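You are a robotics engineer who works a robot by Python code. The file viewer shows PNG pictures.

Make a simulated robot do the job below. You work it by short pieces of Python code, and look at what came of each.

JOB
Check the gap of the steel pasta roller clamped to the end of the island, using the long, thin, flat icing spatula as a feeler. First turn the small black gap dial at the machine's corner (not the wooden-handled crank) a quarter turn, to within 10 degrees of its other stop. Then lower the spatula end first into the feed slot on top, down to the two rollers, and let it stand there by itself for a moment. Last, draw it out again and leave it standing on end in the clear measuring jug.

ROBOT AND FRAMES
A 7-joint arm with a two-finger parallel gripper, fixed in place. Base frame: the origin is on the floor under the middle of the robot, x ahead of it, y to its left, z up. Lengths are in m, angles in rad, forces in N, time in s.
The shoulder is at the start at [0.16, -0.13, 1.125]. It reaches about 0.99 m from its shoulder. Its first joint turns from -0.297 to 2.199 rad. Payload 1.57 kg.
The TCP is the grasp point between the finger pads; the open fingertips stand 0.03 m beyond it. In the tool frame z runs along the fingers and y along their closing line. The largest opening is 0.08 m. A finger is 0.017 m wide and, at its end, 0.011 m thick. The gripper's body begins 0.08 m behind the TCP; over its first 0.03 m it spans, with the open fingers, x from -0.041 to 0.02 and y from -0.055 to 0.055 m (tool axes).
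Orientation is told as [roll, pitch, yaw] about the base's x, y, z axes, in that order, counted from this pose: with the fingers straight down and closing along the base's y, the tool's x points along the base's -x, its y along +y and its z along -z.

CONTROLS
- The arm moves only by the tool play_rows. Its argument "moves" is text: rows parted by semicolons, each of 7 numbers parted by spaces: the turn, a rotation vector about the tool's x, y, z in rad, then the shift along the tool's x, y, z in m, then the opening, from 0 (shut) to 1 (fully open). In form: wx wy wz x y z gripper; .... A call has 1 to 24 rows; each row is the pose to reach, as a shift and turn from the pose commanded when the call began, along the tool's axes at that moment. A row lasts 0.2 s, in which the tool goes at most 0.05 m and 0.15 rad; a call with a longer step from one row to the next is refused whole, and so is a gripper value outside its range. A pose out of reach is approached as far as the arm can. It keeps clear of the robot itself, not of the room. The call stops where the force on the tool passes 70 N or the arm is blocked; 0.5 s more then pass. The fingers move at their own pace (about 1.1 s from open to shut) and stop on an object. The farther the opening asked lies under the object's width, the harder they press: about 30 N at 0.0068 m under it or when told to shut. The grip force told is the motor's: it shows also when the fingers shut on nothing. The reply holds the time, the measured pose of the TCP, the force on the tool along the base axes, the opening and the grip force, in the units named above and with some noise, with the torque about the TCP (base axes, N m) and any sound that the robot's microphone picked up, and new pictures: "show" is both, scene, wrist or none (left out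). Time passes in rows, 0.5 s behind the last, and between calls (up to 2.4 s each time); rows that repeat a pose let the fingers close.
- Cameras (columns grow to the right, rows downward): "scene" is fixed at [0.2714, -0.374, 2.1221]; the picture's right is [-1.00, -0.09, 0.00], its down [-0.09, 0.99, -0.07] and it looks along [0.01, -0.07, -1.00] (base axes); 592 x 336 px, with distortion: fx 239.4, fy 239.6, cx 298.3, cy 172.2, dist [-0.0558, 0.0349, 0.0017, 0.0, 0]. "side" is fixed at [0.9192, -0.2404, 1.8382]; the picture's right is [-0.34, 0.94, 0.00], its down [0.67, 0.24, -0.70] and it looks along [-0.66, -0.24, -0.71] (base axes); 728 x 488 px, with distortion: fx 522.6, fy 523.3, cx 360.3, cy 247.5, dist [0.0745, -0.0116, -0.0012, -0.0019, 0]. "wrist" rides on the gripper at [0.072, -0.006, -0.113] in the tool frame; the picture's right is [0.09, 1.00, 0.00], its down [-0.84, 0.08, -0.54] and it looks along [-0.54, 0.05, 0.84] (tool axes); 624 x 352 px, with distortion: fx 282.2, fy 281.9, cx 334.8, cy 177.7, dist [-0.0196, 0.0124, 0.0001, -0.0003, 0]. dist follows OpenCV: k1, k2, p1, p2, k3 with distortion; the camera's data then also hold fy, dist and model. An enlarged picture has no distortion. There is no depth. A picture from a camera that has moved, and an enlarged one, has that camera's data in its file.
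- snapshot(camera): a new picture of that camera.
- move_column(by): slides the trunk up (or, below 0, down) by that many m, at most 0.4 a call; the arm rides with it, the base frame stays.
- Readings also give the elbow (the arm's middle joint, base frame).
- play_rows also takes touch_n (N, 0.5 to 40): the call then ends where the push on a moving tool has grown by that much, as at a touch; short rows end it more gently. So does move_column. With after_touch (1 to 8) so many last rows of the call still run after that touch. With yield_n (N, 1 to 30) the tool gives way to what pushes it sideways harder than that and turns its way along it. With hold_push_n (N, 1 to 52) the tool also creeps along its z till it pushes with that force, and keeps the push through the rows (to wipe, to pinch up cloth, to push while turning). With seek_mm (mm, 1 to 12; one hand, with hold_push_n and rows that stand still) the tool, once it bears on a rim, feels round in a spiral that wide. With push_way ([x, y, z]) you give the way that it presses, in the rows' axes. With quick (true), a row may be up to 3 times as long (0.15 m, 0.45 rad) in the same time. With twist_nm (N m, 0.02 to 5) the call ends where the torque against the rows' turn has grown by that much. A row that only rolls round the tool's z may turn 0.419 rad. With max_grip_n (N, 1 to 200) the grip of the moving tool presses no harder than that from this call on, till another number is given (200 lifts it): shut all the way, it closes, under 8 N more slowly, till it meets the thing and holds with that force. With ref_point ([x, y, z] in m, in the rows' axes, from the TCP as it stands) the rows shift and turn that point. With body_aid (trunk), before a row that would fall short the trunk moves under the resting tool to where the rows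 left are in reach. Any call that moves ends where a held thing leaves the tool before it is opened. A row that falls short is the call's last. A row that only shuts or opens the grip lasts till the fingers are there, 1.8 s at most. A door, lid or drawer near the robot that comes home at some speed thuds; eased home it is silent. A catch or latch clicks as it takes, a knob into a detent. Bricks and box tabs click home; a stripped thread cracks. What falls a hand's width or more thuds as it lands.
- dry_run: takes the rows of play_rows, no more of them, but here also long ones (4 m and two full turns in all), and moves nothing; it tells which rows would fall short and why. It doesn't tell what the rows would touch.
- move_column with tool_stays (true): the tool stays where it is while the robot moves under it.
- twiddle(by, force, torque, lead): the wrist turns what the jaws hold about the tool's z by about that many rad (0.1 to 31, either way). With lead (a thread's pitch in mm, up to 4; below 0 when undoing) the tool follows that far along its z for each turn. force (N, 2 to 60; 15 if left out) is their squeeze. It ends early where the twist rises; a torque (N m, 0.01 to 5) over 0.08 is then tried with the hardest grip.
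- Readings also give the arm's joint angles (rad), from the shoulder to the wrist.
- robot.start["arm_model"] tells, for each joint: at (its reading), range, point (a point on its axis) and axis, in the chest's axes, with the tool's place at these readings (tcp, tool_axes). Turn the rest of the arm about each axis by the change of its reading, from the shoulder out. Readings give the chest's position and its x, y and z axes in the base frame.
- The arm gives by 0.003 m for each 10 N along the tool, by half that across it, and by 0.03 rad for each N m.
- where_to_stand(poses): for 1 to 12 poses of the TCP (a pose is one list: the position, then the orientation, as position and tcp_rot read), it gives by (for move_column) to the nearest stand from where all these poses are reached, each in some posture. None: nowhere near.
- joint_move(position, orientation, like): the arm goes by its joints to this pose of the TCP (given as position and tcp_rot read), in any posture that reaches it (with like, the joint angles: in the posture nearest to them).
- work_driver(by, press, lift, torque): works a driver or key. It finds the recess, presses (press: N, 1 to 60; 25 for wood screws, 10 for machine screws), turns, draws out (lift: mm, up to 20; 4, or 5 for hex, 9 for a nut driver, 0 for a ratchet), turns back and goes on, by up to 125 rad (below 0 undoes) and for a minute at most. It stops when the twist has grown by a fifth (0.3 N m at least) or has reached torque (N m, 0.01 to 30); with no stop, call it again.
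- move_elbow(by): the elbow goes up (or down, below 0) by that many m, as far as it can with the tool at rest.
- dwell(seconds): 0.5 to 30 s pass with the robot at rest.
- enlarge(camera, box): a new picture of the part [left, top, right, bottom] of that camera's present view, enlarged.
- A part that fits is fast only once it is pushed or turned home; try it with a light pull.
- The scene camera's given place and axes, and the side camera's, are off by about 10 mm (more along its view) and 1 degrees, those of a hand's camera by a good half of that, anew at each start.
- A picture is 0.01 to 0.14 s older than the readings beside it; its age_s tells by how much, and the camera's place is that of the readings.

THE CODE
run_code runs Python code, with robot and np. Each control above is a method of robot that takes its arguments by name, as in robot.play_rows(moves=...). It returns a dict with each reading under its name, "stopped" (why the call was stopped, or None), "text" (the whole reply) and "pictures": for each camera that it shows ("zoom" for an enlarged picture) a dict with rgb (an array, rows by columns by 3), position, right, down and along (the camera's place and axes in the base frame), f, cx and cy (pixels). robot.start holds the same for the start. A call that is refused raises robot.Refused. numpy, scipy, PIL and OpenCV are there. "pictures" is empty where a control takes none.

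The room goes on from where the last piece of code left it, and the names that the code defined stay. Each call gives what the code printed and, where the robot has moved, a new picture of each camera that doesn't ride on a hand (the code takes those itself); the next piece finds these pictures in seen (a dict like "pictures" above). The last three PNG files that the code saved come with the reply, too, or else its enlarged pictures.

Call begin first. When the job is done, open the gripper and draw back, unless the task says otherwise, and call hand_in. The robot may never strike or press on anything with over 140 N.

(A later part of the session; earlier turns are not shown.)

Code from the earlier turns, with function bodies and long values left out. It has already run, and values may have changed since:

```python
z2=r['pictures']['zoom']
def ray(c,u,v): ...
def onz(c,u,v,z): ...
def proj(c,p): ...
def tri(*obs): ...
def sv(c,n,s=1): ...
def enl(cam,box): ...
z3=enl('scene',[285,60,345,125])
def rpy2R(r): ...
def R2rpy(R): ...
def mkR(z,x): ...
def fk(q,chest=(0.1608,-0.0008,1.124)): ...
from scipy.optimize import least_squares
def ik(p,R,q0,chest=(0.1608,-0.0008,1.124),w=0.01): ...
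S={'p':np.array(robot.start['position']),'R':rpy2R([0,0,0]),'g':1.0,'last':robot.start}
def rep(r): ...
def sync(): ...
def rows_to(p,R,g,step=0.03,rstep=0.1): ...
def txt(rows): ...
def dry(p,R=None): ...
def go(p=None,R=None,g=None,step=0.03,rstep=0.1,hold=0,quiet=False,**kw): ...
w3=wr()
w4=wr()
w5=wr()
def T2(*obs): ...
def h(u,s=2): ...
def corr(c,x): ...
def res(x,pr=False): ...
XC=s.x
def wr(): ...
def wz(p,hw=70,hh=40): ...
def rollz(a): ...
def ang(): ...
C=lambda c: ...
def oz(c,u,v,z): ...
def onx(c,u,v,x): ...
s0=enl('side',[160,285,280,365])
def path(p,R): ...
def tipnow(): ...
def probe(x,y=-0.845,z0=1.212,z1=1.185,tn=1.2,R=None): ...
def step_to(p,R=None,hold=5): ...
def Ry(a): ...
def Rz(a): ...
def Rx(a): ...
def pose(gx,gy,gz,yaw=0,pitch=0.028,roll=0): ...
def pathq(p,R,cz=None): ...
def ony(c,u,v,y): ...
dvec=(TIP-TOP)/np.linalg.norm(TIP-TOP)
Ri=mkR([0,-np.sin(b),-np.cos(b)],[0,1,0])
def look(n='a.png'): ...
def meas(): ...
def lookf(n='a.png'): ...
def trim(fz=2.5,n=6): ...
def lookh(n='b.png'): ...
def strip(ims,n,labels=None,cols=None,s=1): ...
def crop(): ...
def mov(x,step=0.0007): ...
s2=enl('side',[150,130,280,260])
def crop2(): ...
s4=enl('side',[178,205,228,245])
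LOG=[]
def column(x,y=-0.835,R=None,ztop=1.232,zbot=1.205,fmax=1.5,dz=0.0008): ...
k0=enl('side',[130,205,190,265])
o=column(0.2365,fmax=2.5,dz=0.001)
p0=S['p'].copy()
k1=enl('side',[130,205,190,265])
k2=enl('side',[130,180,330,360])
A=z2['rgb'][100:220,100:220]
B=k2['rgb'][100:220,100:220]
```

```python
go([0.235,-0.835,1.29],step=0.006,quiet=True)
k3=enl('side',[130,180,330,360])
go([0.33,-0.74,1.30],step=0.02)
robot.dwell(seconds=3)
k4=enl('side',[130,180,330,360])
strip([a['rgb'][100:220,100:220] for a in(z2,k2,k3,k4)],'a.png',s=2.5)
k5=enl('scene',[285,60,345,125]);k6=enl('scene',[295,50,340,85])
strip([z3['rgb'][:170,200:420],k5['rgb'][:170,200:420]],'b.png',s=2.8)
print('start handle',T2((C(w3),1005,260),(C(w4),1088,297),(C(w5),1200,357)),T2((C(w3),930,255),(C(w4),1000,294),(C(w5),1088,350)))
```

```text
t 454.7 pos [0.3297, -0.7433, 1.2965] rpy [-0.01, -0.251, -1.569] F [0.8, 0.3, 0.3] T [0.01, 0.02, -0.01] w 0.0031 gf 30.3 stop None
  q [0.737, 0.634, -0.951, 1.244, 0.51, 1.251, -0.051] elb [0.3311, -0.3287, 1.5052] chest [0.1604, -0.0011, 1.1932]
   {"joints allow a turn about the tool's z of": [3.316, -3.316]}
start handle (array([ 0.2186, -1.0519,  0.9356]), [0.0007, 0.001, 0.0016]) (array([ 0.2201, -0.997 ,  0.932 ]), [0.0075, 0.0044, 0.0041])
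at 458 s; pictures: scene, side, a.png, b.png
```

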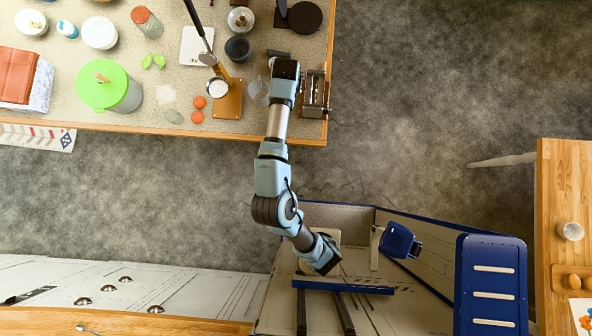

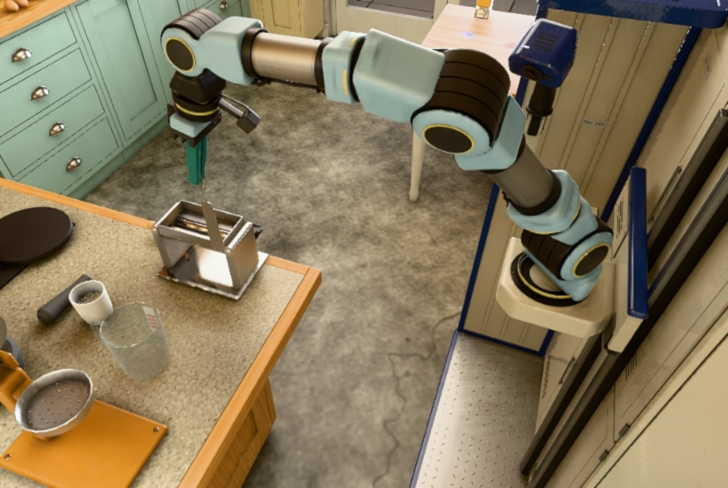

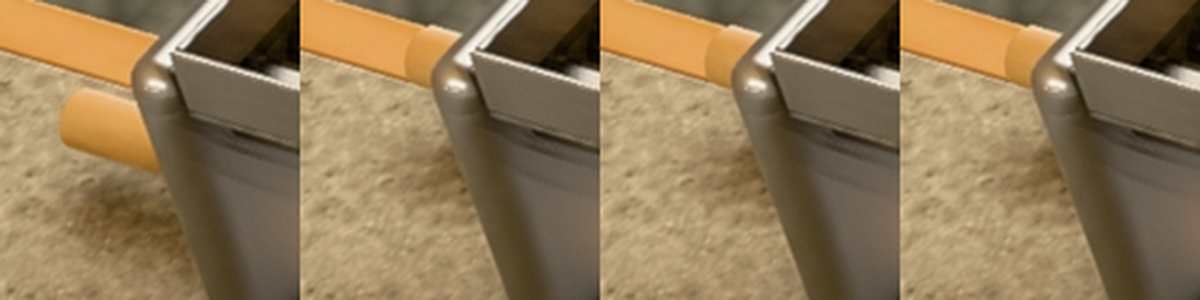

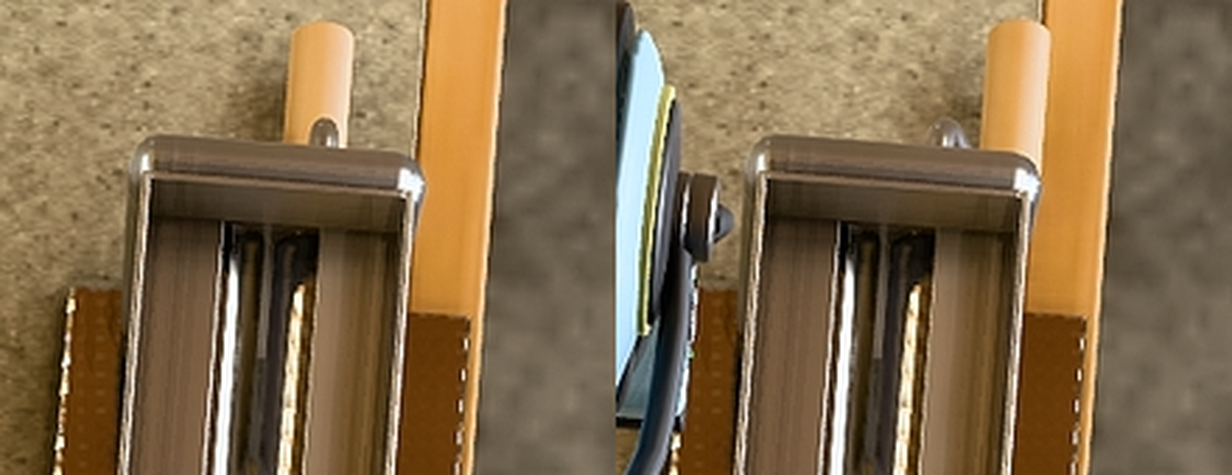

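```python
TIP=np.array([0.0482,0,0.1925])-0.002*dvec
Rc=Ry(np.radians(-17))@Rx(np.radians(-25))@Ri
def tcp_for(tip,R): return np.array(tip)-R@TIP
pA=np.array([0.11,-0.78,1.30])
path(pA,Ri)
go(pA,Ri,step=0.025)
pB=tcp_for([0.14,-1.02,1.02],Rc)
path(pB,Rc);dry(pB,Rc)
for t in([0.15,-1.02,0.926],[0.207,-1.02,0.926]):
    p=tcp_for(t,Rc);print(p,'cam',p+Rc@[0.072,0,-0.113],'body',p+Rc@[0,0.055,-0.08],'tips',p+Rc@[0,0.013,0.03]);dry(p,Rc)
```

```text
[ 0.286 -0.748  1.3  ] tip [ 0.286  -0.7504  1.1036] wrist [ 0.286  -0.6907  1.5176]
[ 0.242 -0.756  1.3  ] tip [ 0.242  -0.7584  1.1036] wrist [ 0.242  -0.6987  1.5176]
[ 0.198 -0.764  1.3  ] tip [ 0.198  -0.7664  1.1036] wrist [ 0.198  -0.7067  1.5176]
[ 0.154 -0.772  1.3  ] tip [ 0.154  -0.7744  1.1036] wrist [ 0.154  -0.7147  1.5176]
[ 0.11 -0.78  1.3 ] tip [ 0.11   -0.7824  1.1036] wrist [ 0.11   -0.7227  1.5176]
t 459.9 pos [0.1108, -0.783, 1.2961] rpy [-0.007, -0.258, -1.567] F [-0.4, 0.3, -0.6] T [0.01, 0.04, 0.0] w 0.0031 gf 30.5 stop None
  q [1.171, 0.663, -0.897, 1.173, 0.602, 1.285, -0.426] elb [0.2361, -0.387, 1.4961] chest [0.1601, -0.0002, 1.1945]
   {"joints allow a turn about the tool's z of": [3.665, -2.793]}
[ 0.1046 -0.8187  1.2723] tip [ 0.1186 -0.8424  1.0778] wrist [ 0.0901 -0.7381  1.4819]
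[ 0.0991 -0.8574  1.2446] tip [ 0.1267 -0.9023  1.0554] wrist [ 0.0712 -0.7544  1.4427]
[ 0.0937 -0.8961  1.2169] tip [ 0.1339 -0.9616  1.0362] wrist [ 0.0537 -0.7718  1.4002]
[ 0.0883 -0.9348  1.1893] tip [ 0.14 -1.02  1.02] wrist [ 0.0377 -0.7909  1.3547]
every row is in reach
[ 0.0983 -0.9348  1.0953] cam [ 0.0863 -0.8072  1.1343] body [ 0.1329 -0.8836  1.1702] tips [ 0.1174 -0.954   1.077 ]
every row is in reach
[ 0.1553 -0.9348  1.0953] cam [ 0.1433 -0.8072  1.1343] body [ 0.1899 -0.8836  1.1702] tips [ 0.1744 -0.954   1.077 ]
every row is in reach
at 460 s; pictures: scene, side
```

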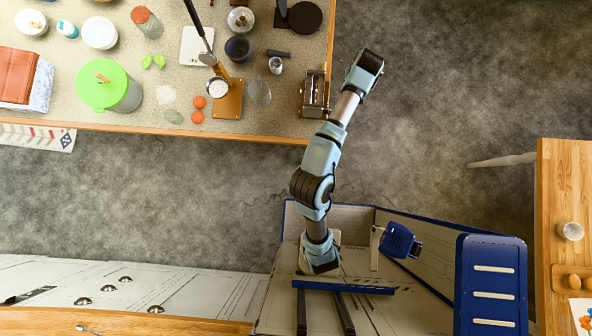

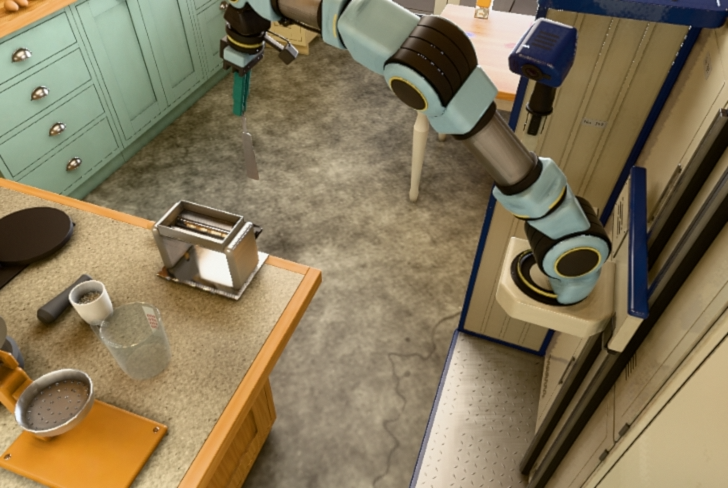

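```python
go(pB,Rc,step=0.02,quiet=True)
go(tcp_for([0.155,-1.02,0.929],Rc),step=0.008,touch_n=3)
print(tipnow())
wa=wr();sv(wa,'a.png',2)
k5=enl('scene',[285,60,345,125]);sv(k5,'b.png',2)
print(proj(wa,[0.189,-1.052,0.942])*2,proj(wa,[0.2186,-1.052,0.9356])*2)
```

```text
t 466.4 pos [0.1035, -0.9355, 1.0956] rpy [0.37, -0.655, -1.806] F [0.4, 0.5, 0.5] T [0.04, 0.02, -0.02] w 0.0031 gf 30.1 stop None
  q [1.48, 0.963, -0.482, 1.19, 1.265, 0.677, -0.859] elb [0.1753, -0.481, 1.3934] chest [0.16, -0.0005, 1.1942]
   {"joints allow a turn about the tool's z of": [3.84, -3.316]}
[ 0.1541 -1.02    0.9256]
[759.3576 127.8256] [806.0317 111.0442]
at 466 s; pictures: scene, side, a.png, b.png
```

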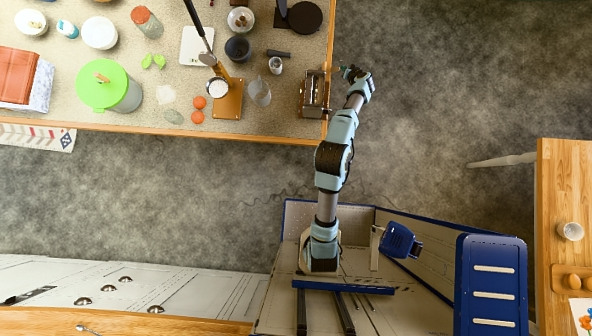

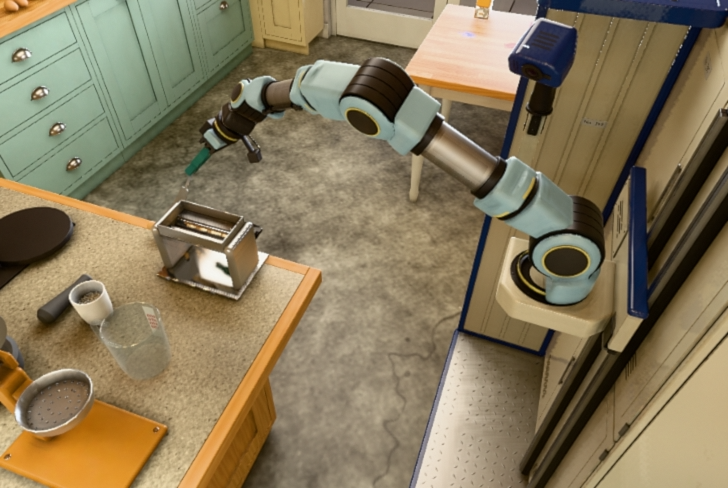

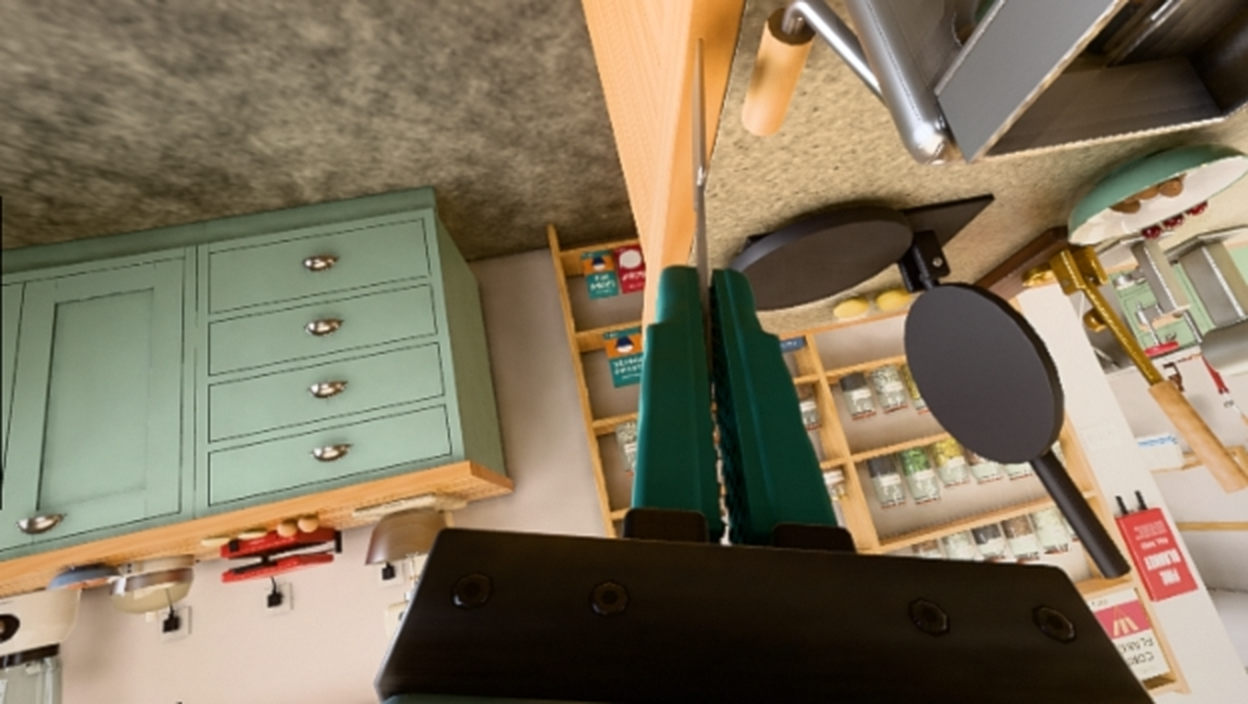

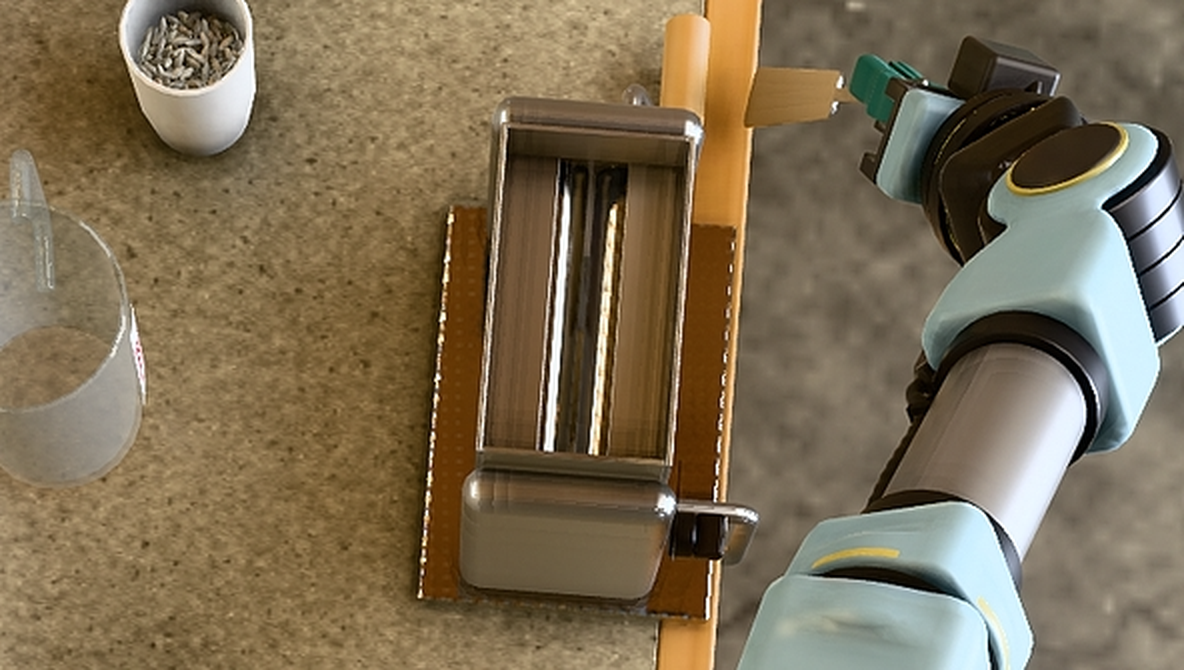

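```python
for x in (0.175,0.185,0.195,0.203):
    r=go(tcp_for([x,-1.024,0.929],Rc),step=0.0015,hold=2,quiet=True)
    print(tipnow(),r['mean force'],r['torque'],r['grip_width'])
    if np.linalg.norm(r['mean force'])>5: break
k4=enl('side',[130,180,330,360])
strip([a['rgb'][100:220,100:220] for a in(z2,k4)],'a.png',s=5)
wa=wr();sv(wa,'b.png',2);print(proj(wa,[0.2186,-1.052,0.9356])*2)
```

```text
[ 0.172  -1.025   0.9228] [-0.5, 0.42, -0.6] [0.03, 0.03, 0.03] 0.0031
[ 0.1811 -1.0244  0.9251] [-1.25, -0.18, -1.22] [0.08, 0.3, -0.15] 0.0031
[ 0.1915 -1.0248  0.9241] [-1.35, 0.05, -0.27] [0.09, 0.2, -0.01] 0.0031
[ 0.2002 -1.0239  0.9234] [-1.15, 0.48, -0.58] [0.11, 0.27, -0.09] 0.0031
[729.864  118.6428]
at 475 s; pictures: scene, side, a.png, b.png
```

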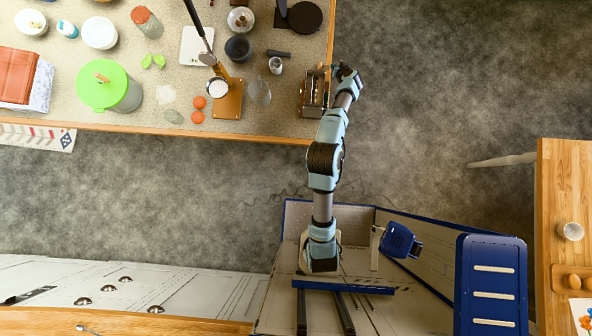

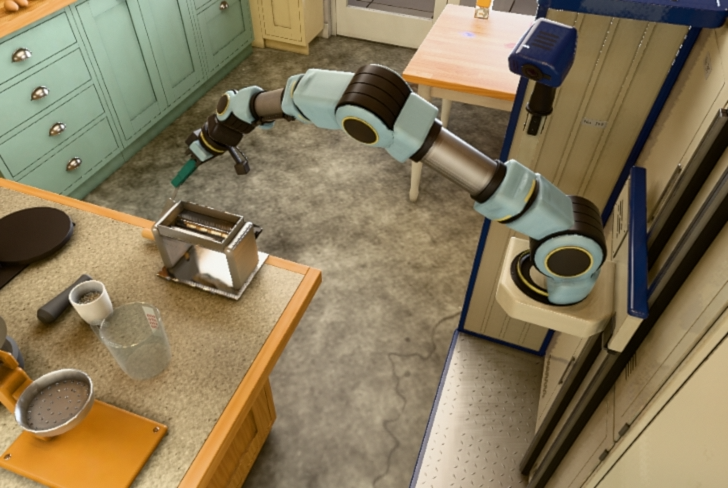

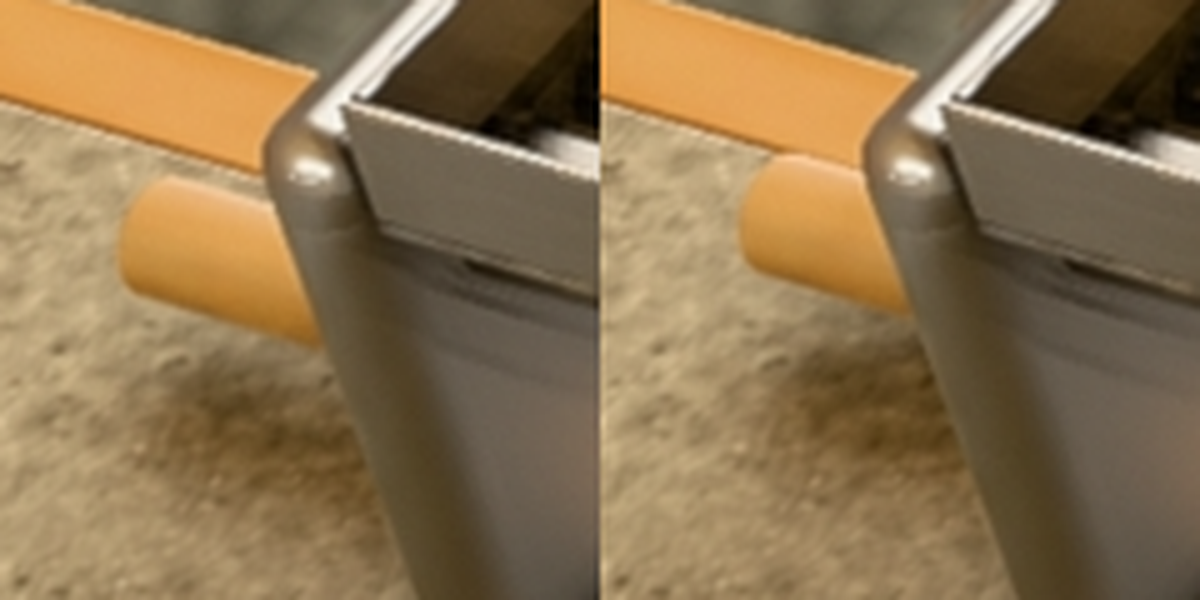

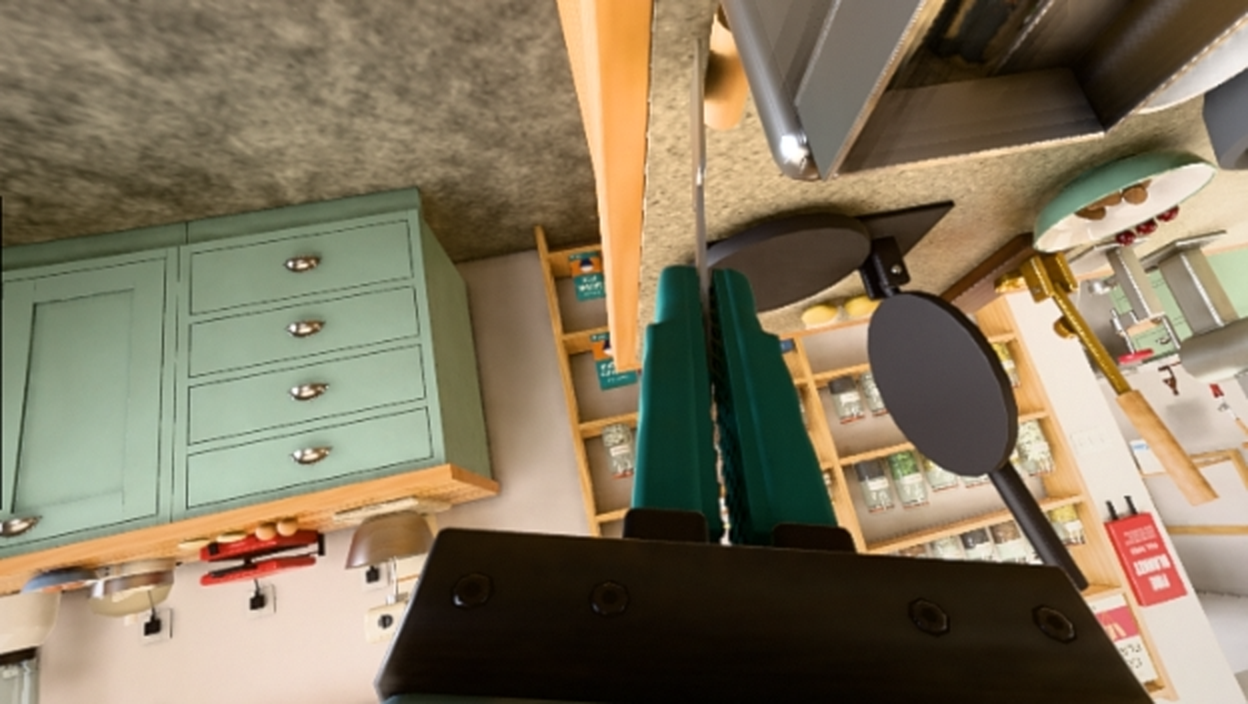

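```python
r=go(tcp_for([0.2097,-1.024,0.929],Rc),step=0.001,hold=2,quiet=True);print(tipnow(),r['mean force'])
c=corr(enl('wrist',[305,5,415,67]),XC);sv(c,'b.png',2)
go(tcp_for([0.15,-1.024,0.933],Rc),step=0.006,quiet=True)
k4=enl('side',[130,180,330,360])
strip([a['rgb'][100:220,100:220] for a in(z2,k4)],'a.png',s=5)
go(pB,Rc,step=0.015,quiet=True)
go(pA,Ri,step=0.02)
```

```text
[ 0.2068 -1.0245  0.9246] [-1.68, -0.52, -1.26]
t 483.6 pos [0.1113, -0.7826, 1.2976] rpy [-0.004, -0.254, -1.57] F [0.5, 0.9, -0.5] T [0.01, -0.02, 0.02] w 0.0031 gf 30.1 stop None
  q [1.169, 0.663, -0.904, 1.169, 0.609, 1.293, -0.426] elb [0.2383, -0.3887, 1.4948] chest [0.1597, -0.0025, 1.1933]
   {"joints allow a turn about the tool's z of": [3.665, -2.793]}
at 484 s; pictures: scene, side, b.png, a.png
```

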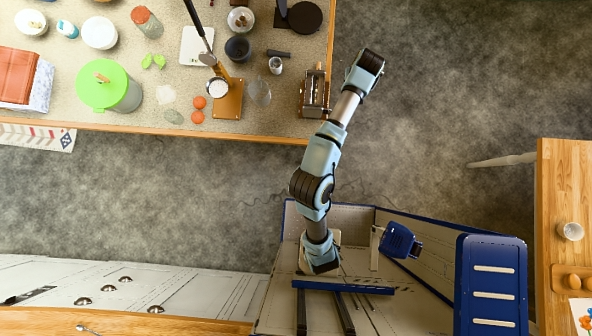

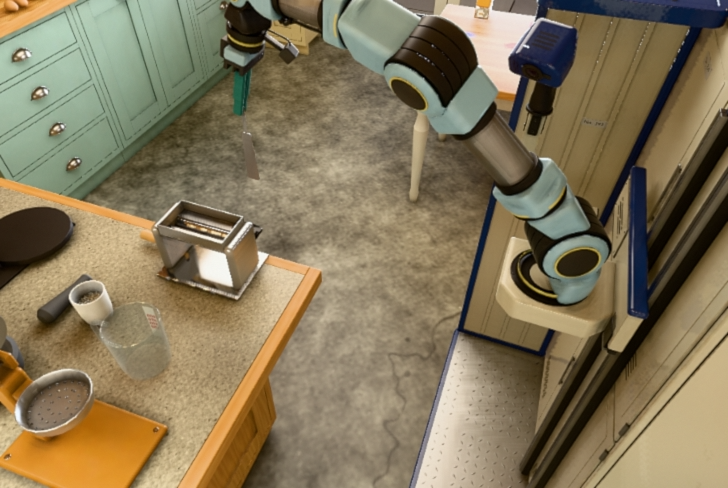

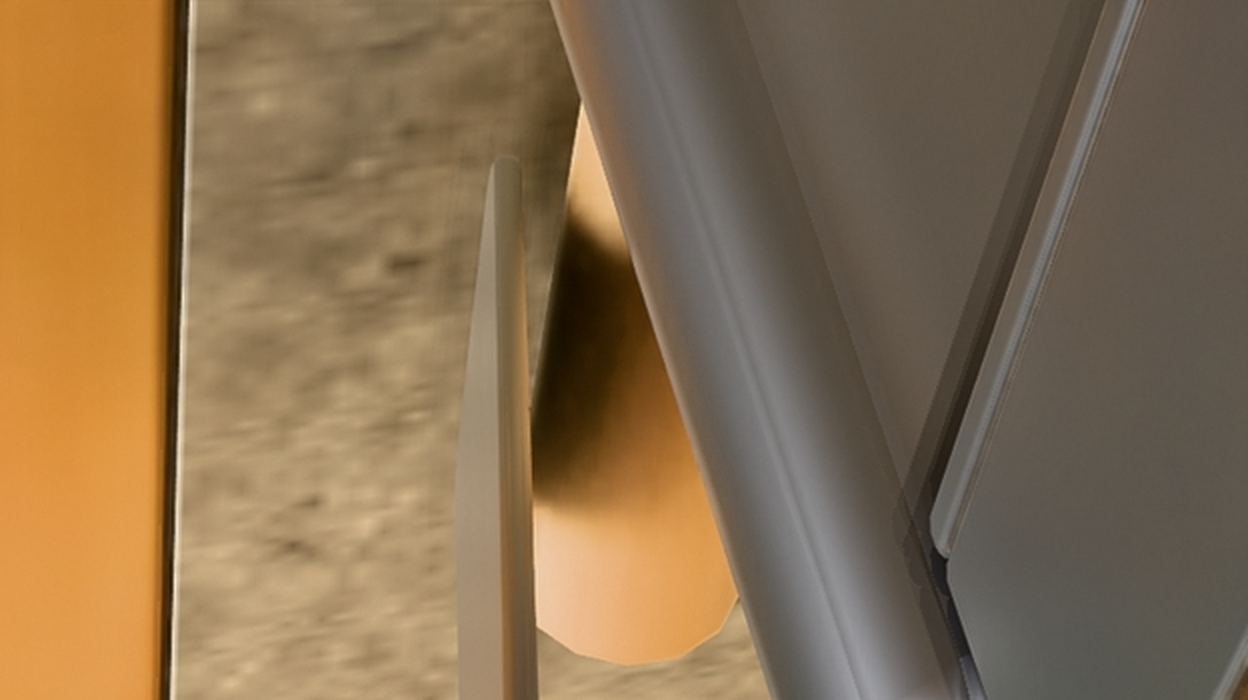

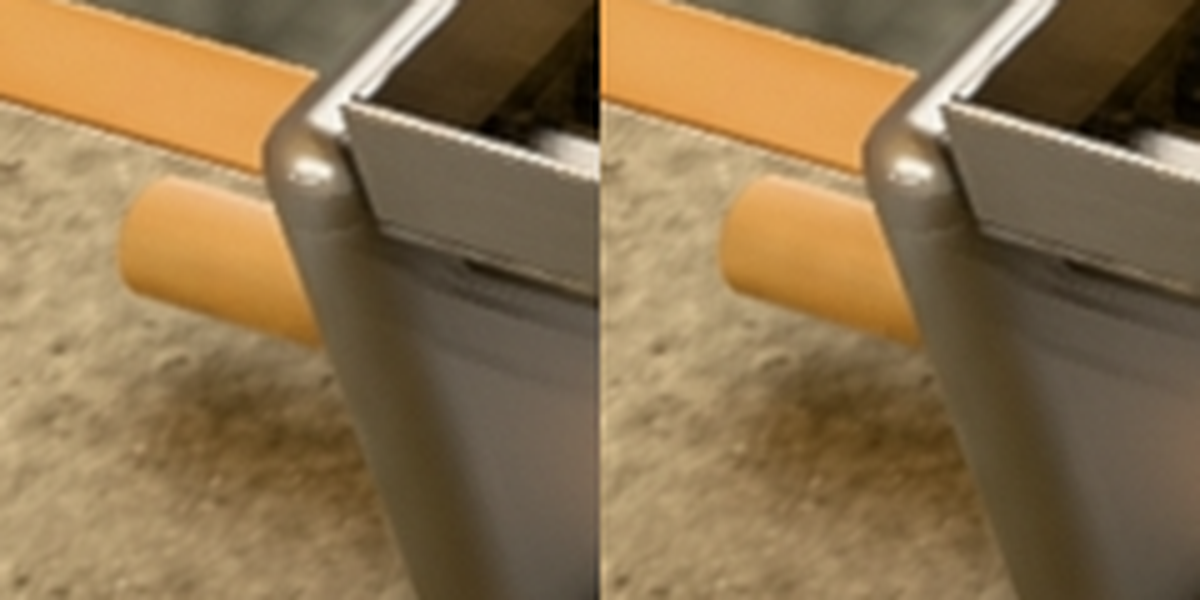

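```python
def hs(u,s): return (u+.5)/s-.5
SP=[(s2,357,391,1.5,[0.190,-0.929,1.056]),(s2,699,484,1.5,[0.1902,-0.7735,1.056]),(s2,582,633,1.5,[0.2800,-0.7745,1.056]),(s2,223,530,1.5,[0.2795,-0.930,1.056]),
(z2,561,256,1,[0.1794,-0.6413,0.909]),(s0,938,513,1.5,[0.3798,-0.6417,0.912]),(s0,135,240,1.5,[0.3788,-0.860,0.912])]
def rs(x,pr=False):
    out=[x[:3]/0.01*0.0007,x[3:]/0.017*0.0007]
    for c,u,v,s_,P in SP:
        o,d=ray(corr(c,x),hs(u,s_),hs(v,s_));e=(np.array(P)-o);e=e-d*(e@d);out.append(e)
        if pr: print(np.round(e*1000,1))
    return np.concatenate(out)
XS=least_squares(rs,np.zeros(6),x_scale=0.01).x;print(XS);rs(XS,True)
go([0.2355,-0.82,1.30],Ri,step=0.02,quiet=True)
go([0.2355,-0.82,1.245],Ri,step=0.006)
def side(n='a.png',box=[160,130,280,260]):
    c=corr(enl('side',box),XS);sv(c,n,1.5);return c
def sx(c,u,v,x):
    o,d=ray(c,hs(u,1.5),hs(v,1.5));return o+d*(x-o[0])/d[0]
sa=side();print(tipnow(),proj(sa,tipnow())*1.5)
```

```text
[-0.0059  0.004   0.0166  0.0054  0.0097 -0.0143]
[-0.1  0.5 -0.4]
[ 0.   0.9 -0.7]
[ 1.4 -0.8 -0.6]
[ 0.6 -0.2 -0.4]
[-0.6  0.7  0.2]
[-1.2  0.6  0.5]
[-0.2 -1.8  1.3]
t 487.7 pos [0.2358, -0.822, 1.2415] rpy [-0.002, -0.254, -1.57] F [-0.2, 0.4, -0.1] T [0.02, 0.0, -0.01] w 0.0031 gf 30.4 stop None
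  q [1.038, 0.801, -0.869, 1.084, 0.637, 1.239, -0.225] elb [0.2882, -0.4096, 1.4578] chest [0.1619, -0.0007, 1.1949]
   {"joints allow a turn about the tool's z of": [3.316, -3.142]}
[ 0.2354 -0.8237  1.0451] [504.2747 548.054 ]
at 488 s; pictures: scene, side, a.png
```

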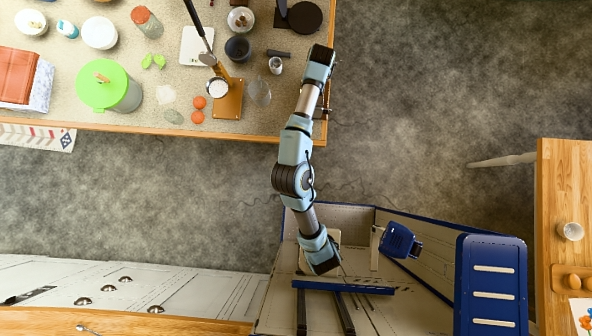

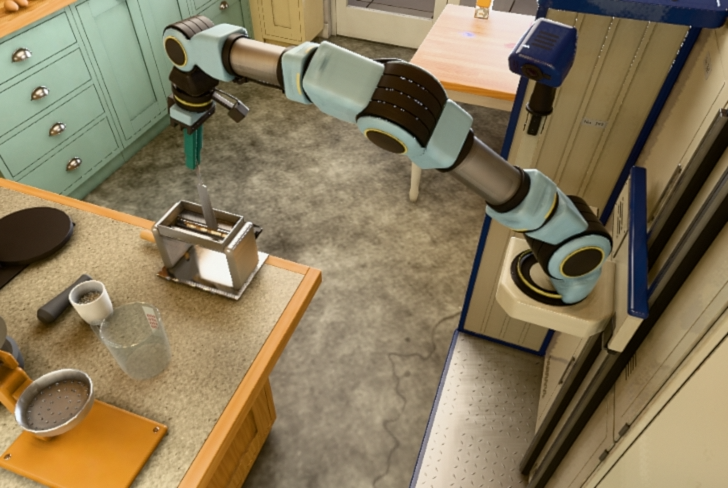

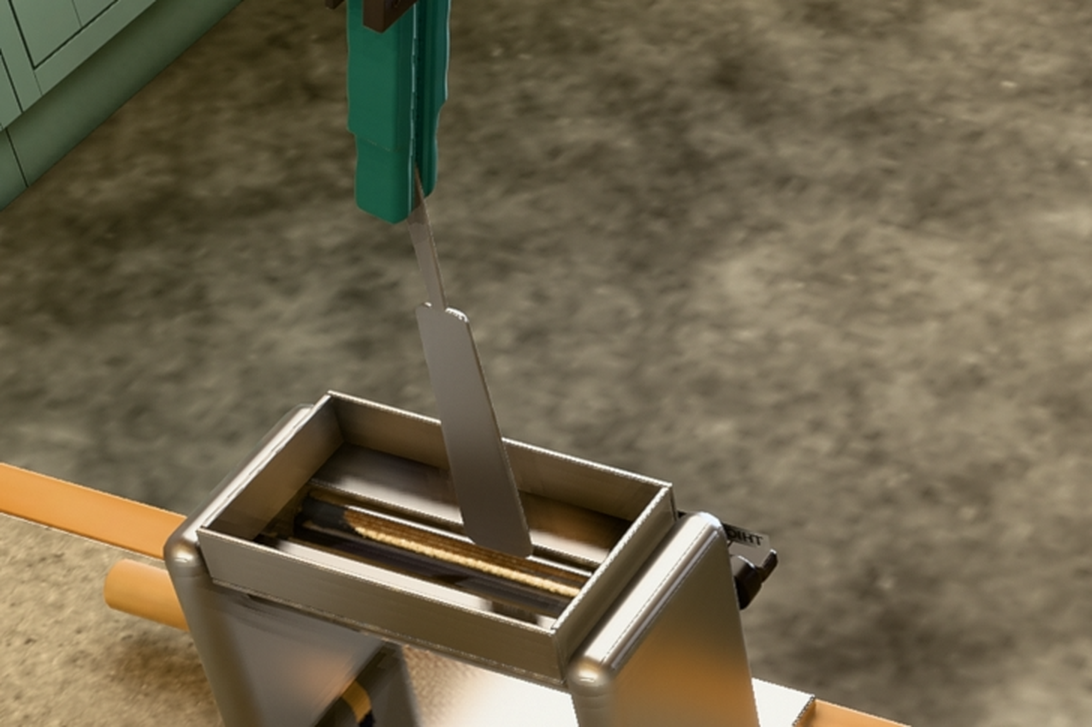

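```python
pt=sx(sa,499,550,0.2365);pn=sx(sa,439,308,0.2368);print(pt,pn,np.degrees(np.arctan2(pn[1]-pt[1],pn[2]-pt[2])))
th=np.radians(13)
Rl=Rx(-th)@Ri
go(tcp_for([0.2352,-0.83,1.04],Rl),Rl,step=0.006,rstep=0.04,quiet=True)
def descend(x,y,R,z0,z1,fmax=1.5,dz=0.001):
    for z in np.arange(z0,z1,-dz):
        r=go(tcp_for([x,y,z],R),R,step=0.002,hold=2,quiet=True)
        if r['mean force'][2]>fmax: break
    print('z cmd',round(z,4),'tip',tipnow(),r['mean force'],r['torque']);return z
z=descend(0.2355,-0.83,Rl,1.034,1.010)
for y in np.arange(-0.828,-0.815,0.002):
    r=go(tcp_for([0.2350,y,z],Rl),step=0.0005,quiet=True);F,T=meas();print(round(y,3),tipnow(),F.round(2),T.round(3))
    if abs(F[1])>2.2 or F[2]>5: break
sa=side()
```

```text
[ 0.2365 -0.8256  1.0445] [ 0.2368 -0.8254  1.1627] 0.12378053059306755
z cmd 1.025 tip [ 0.2352 -0.8307  1.0237] [-0.25, 0.66, 4.14] [-0.02, 0.07, 0.02]
-0.828 [ 0.2341 -0.8307  1.0238] [-0.77 -0.73  3.03] [-0.227  0.043 -0.   ]
-0.826 [ 0.2338 -0.8317  1.024 ] [-0.37 -1.5   3.07] [-0.397  0.04   0.007]
-0.824 [ 0.2329 -0.8293  1.0224] [ 0.53 -2.07  2.2 ] [-0.48 -0.04  0.  ]
-0.822 [ 0.2349 -0.8256  1.0228] [ 0.17 -1.83  1.7 ] [-0.46 -0.04  0.  ]
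-0.82 [ 0.234  -0.8222  1.0216] [-0.27 -2.5  -0.9 ] [-0.463 -0.017 -0.007]
at 511 s; pictures: scene, side, a.png
```

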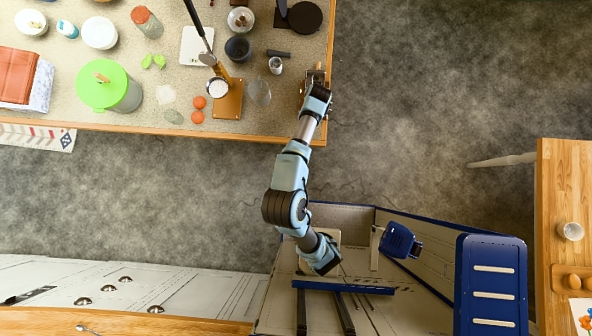

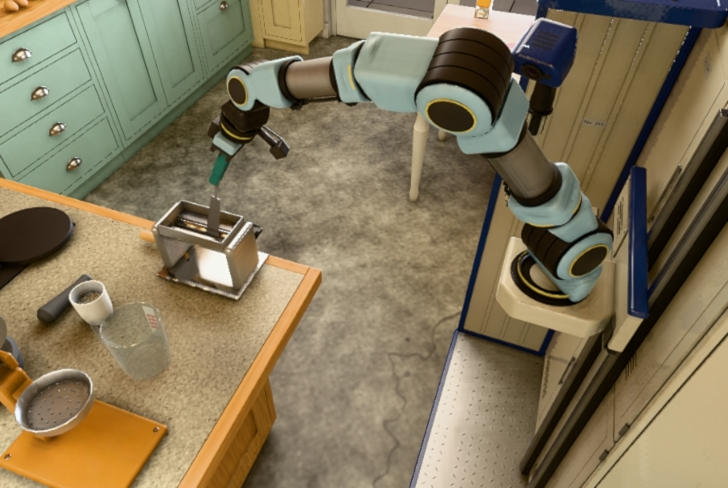

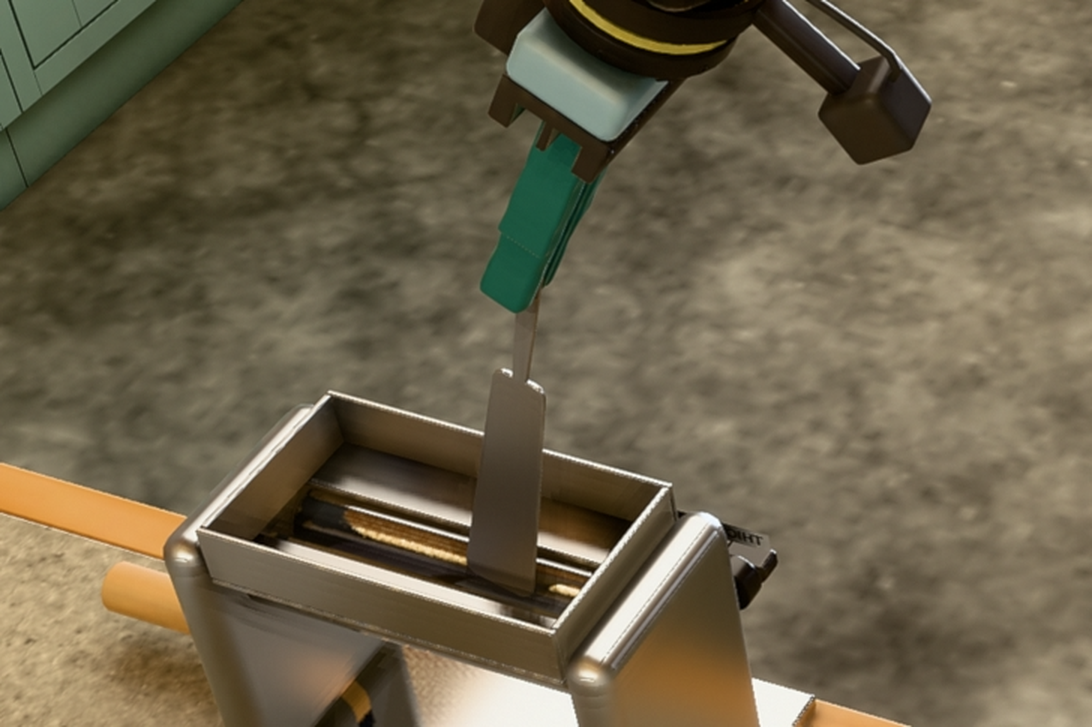

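```python
for y in (-0.823,-0.825):
    r=go(tcp_for([0.2350,y,z],Rl),step=0.0005,quiet=True);F,T=meas();print(round(y,3),tipnow(),F.round(2),T.round(3))
for dz in (0.001,0.002,0.003,0.005,0.008):
    r=go(tcp_for([0.2350,-0.825,z+dz],Rl),step=0.0005,hold=2,quiet=True);print(tipnow(),r['mean force'],r['torque'])
go(tcp_for([0.2350,-0.825,1.045],Rl),step=0.003,hold=2)
sa=side();print(tipnow())
```

```text
-0.823 [ 0.2338 -0.8231  1.0218] [0.27 0.33 0.17] [ 0.067  0.003 -0.013]
-0.825 [ 0.2333 -0.8237  1.0226] [0.37 2.23 2.33] [ 0.243 -0.067  0.017]
[ 0.2342 -0.8228  1.0216] [-0.18, 1.32, 0.55] [0.35, -0.01, 0.02]
[ 0.2337 -0.824   1.0237] [0.11, 1.47, -2.98] [0.4, -0.03, 0.01]
[ 0.2341 -0.8247  1.0239] [-0.27, 1.27, -5.48] [0.46, 0.03, 0.01]
[ 0.2352 -0.8264  1.0267] [0.09, 0.1, -0.72] [0.01, 0.02, 0.02]
[ 0.2327 -0.8264  1.0275] [-0.05, -0.23, -0.7] [0.01, -0.01, -0.01]
t 524.3 pos [0.2341, -0.78, 1.2304] rpy [-0.006, -0.484, -1.566] F [0.3, -0.1, 0.2] T [0.01, -0.02, 0.02] w 0.0031 gf 30.1 stop None
  q [0.836, 0.588, -0.899, 1.553, 0.637, 0.766, -0.335] elb [0.3005, -0.3327, 1.5153] chest [0.1619, -0.0005, 1.1949]
   {'mean force': [0.0, 0.4, -0.73], "joints allow a turn about the tool's z of": [3.665, -3.665]}
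[ 0.2332 -0.8265  1.0395]
at 524 s; pictures: scene, side, a.png
```

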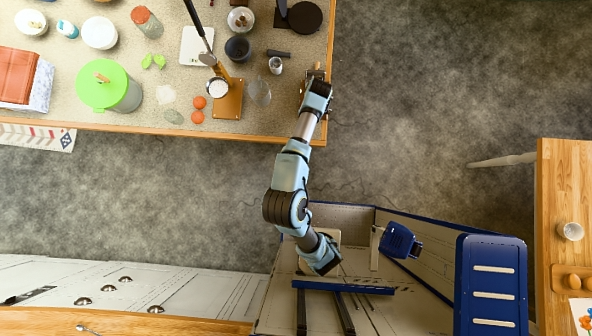

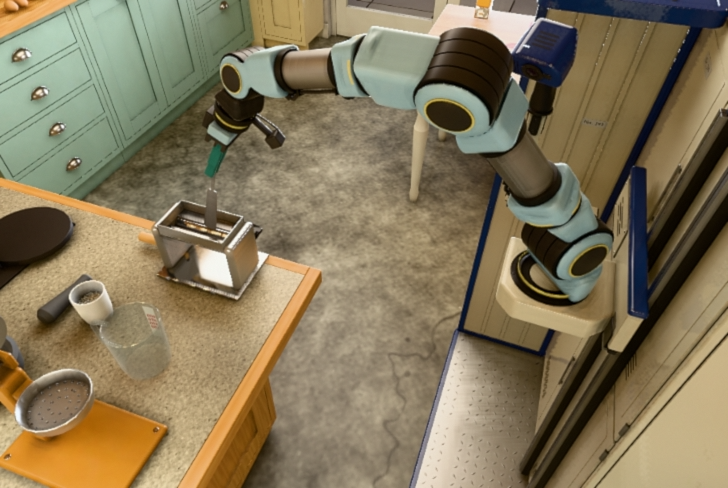

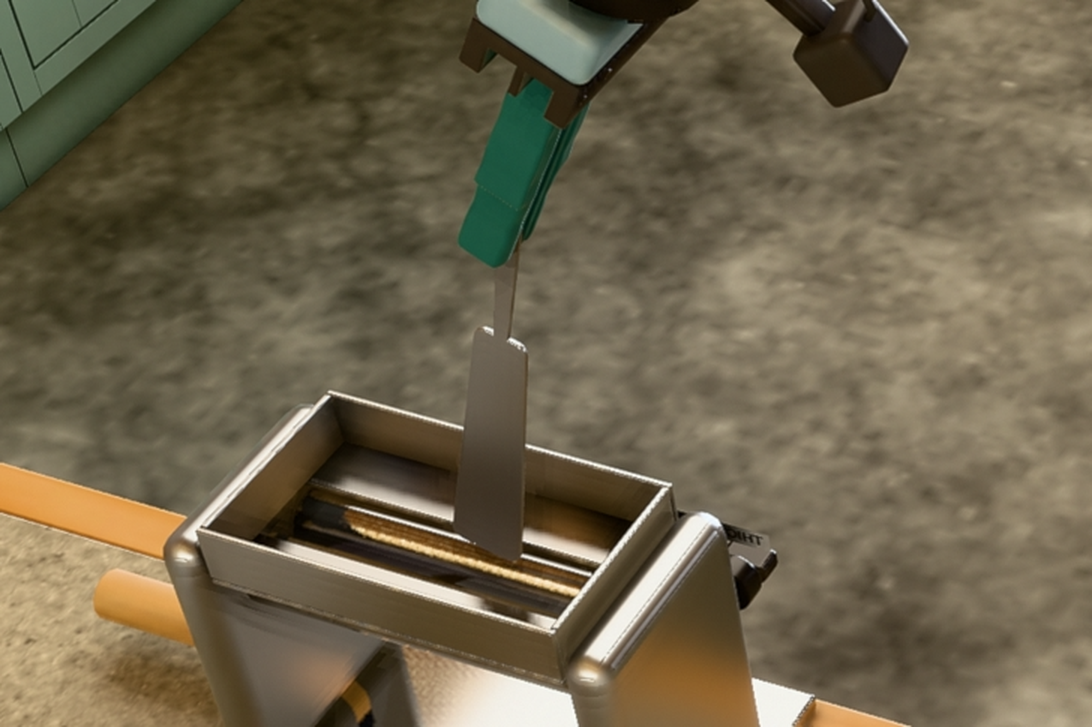

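```python
pt=sx(sa,487,548,0.2345);pn=sx(sa,501,338,0.235);a_=np.arctan2(pn[1]-pt[1],pn[2]-pt[2]);print(pt,pn,np.degrees(a_))
Rm=rpy2R(S['last']['tcp_rot']);pm=np.array(S['last']['position'])
dvec=Rm.T@(pt-pn);dvec[1]=0;dvec/=np.linalg.norm(dvec);b=np.arctan2(dvec[0],dvec[2]);print('beta',np.degrees(b))
TIP=Rm.T@(pt-pm);print(TIP);TIP[1]=0
Ri=mkR([0,-np.sin(b),-np.cos(b)],[0,1,0])
Rl=Rx(-np.radians(4.5))@Ri
Y0=-0.845
go(tcp_for([0.2355,Y0,1.04],Rl),Rl,step=0.005,rstep=0.04,quiet=True)
z=descend(0.2357,Y0,Rl,1.034,1.010,fmax=2.0)
for dy in (0.002,0.004,0.002,0,-0.002,-0.004,-0.002,0):
    r=go(tcp_for([0.2352,Y0+dy,z-0.0005],Rl),step=0.0005,hold=3,quiet=True);print(dy,tipnow(),r['mean force'],r['torque'])
sa=side()
```

```text
[ 0.2345 -0.8328  1.0414] [ 0.235  -0.8028  1.1543] 14.877816671512177
beta 12.854443010988689
[0.0412 0.0013 0.1919]
z cmd 1.024 tip [ 0.2329 -0.8446  1.0225] [0.27, 0.31, 3.87] [0.04, -0.01, 0.0]
0.002 [ 0.2342 -0.8447  1.0225] [0.15, -0.37, 3.71] [-0.14, 0.0, -0.04]
0.004 [ 0.2335 -0.8429  1.0243] [0.06, -1.71, 4.92] [-0.16, -0.04, 0.0]
0.002 [ 0.2329 -0.8426  1.0232] [0.1, 0.49, 5.42] [0.1, -0.06, 0.0]
0 [ 0.2342 -0.8424  1.0233] [-0.15, 1.57, 5.15] [0.33, 0.05, -0.04]
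-0.002 [ 0.2343 -0.8444  1.0226] [-0.12, 1.81, 4.56] [0.39, 0.11, -0.03]
-0.004 [ 0.2342 -0.847   1.0216] [-0.45, 2.16, 6.32] [0.43, 0.07, -0.03]
-0.002 [ 0.2349 -0.8472  1.022 ] [0.32, 1.44, 4.08] [0.25, -0.01, -0.02]
0 [ 0.2346 -0.8477  1.0223] [0.01, -0.4, 3.48] [-0.01, 0.02, 0.01]
at 549 s; pictures: scene, side, a.png
```

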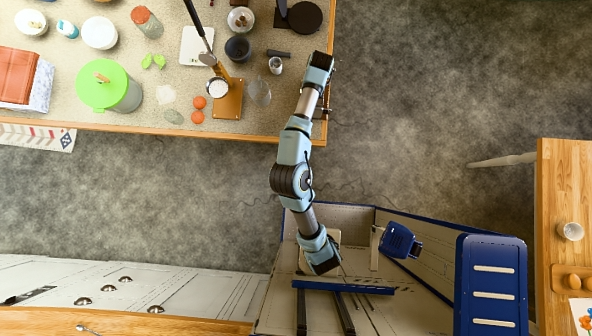

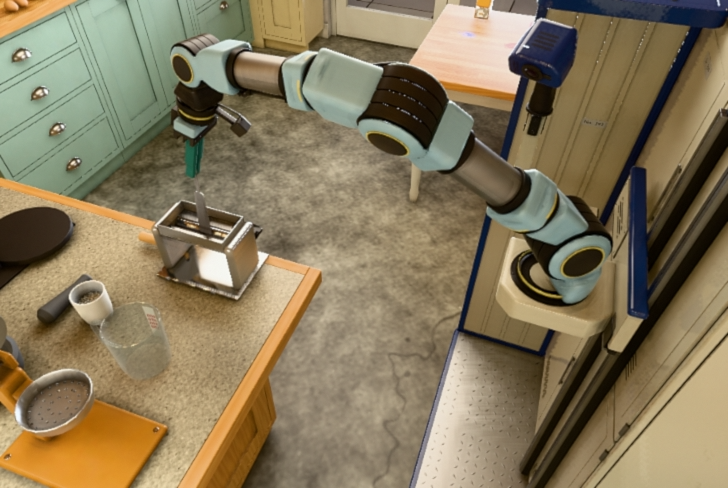

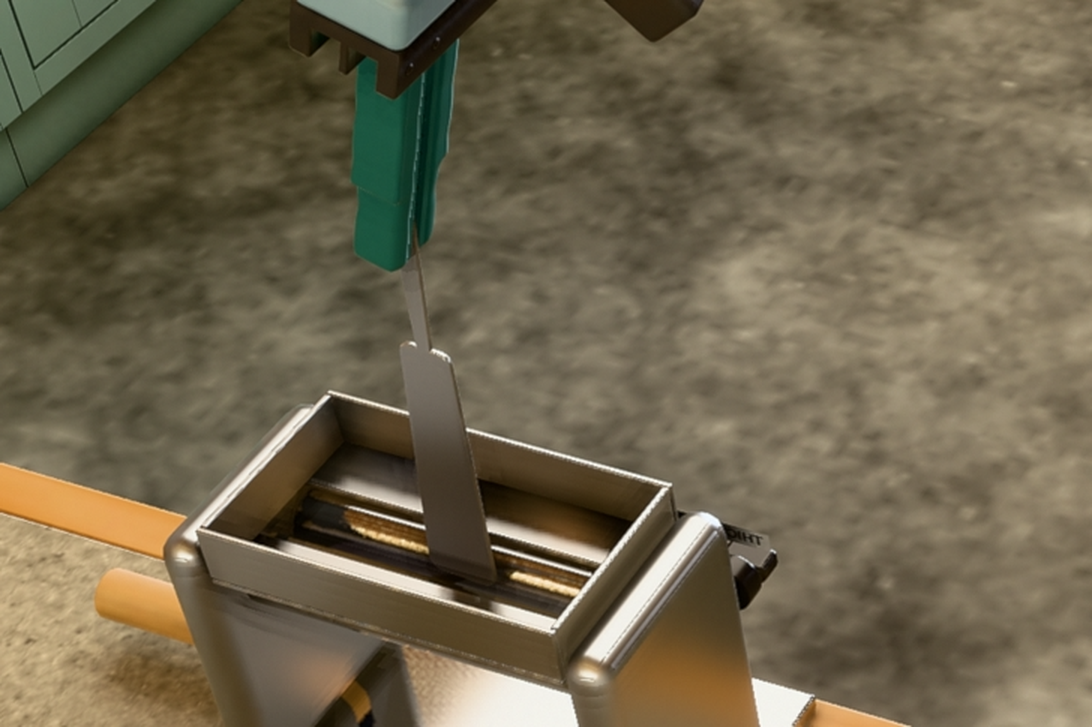

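```python
pt=sx(sa,463,576,0.235);pn=sx(sa,422,346,0.235);print(pt,pn,np.degrees(np.arctan2(pn[1]-pt[1],pn[2]-pt[2])))
zz=z-0.0005
for i in range(10):
    zz+=0.0006
    r=go(tcp_for([0.2352,Y0,zz],Rl),step=0.0005,hold=4,quiet=True);print(round(zz,4),tipnow(),r['mean force'],r['torque'])
    if r['mean force'][2]<-1.3 or tipnow()[2]>1.0255: break
c1=lookf('b.png')
```

```text
[ 0.235  -0.8475  1.0219] [ 0.235  -0.8388  1.14  ] 4.217491931392305
1.0241 [ 0.2346 -0.8475  1.0223] [-0.21, -0.35, 2.55] [-0.1, 0.03, -0.02]
1.0247 [ 0.2346 -0.8474  1.0223] [-0.17, -0.72, 2.72] [-0.07, 0.02, 0.01]
1.0253 [ 0.235  -0.8463  1.0223] [-0.54, 0.11, 0.1] [-0.04, 0.05, -0.01]
1.0259 [ 0.235  -0.8463  1.0223] [0.03, -0.07, 0.0] [0.01, 0.03, 0.0]
1.0265 [ 0.2343 -0.8449  1.0231] [-0.04, -0.11, -0.49] [-0.03, 0.0, 0.0]
1.0271 [ 0.2333 -0.8449  1.0233] [0.04, 0.11, -0.43] [0.0, -0.04, -0.02]
1.0277 [ 0.2358 -0.8453  1.0252] [0.04, -0.24, -0.3] [-0.01, -0.02, -0.04]
1.0283 [ 0.2358 -0.8453  1.0252] [-0.22, 0.07, -0.36] [0.02, 0.04, 0.01]
1.0289 [ 0.2351 -0.8452  1.0253] [0.07, -0.39, -0.39] [0.0, 0.0, 0.02]
1.0295 [ 0.2351 -0.8452  1.0253] [-0.12, -0.01, -0.47] [-0.03, 0.0, 0.04]
at 562 s; pictures: scene, side, b.png
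```

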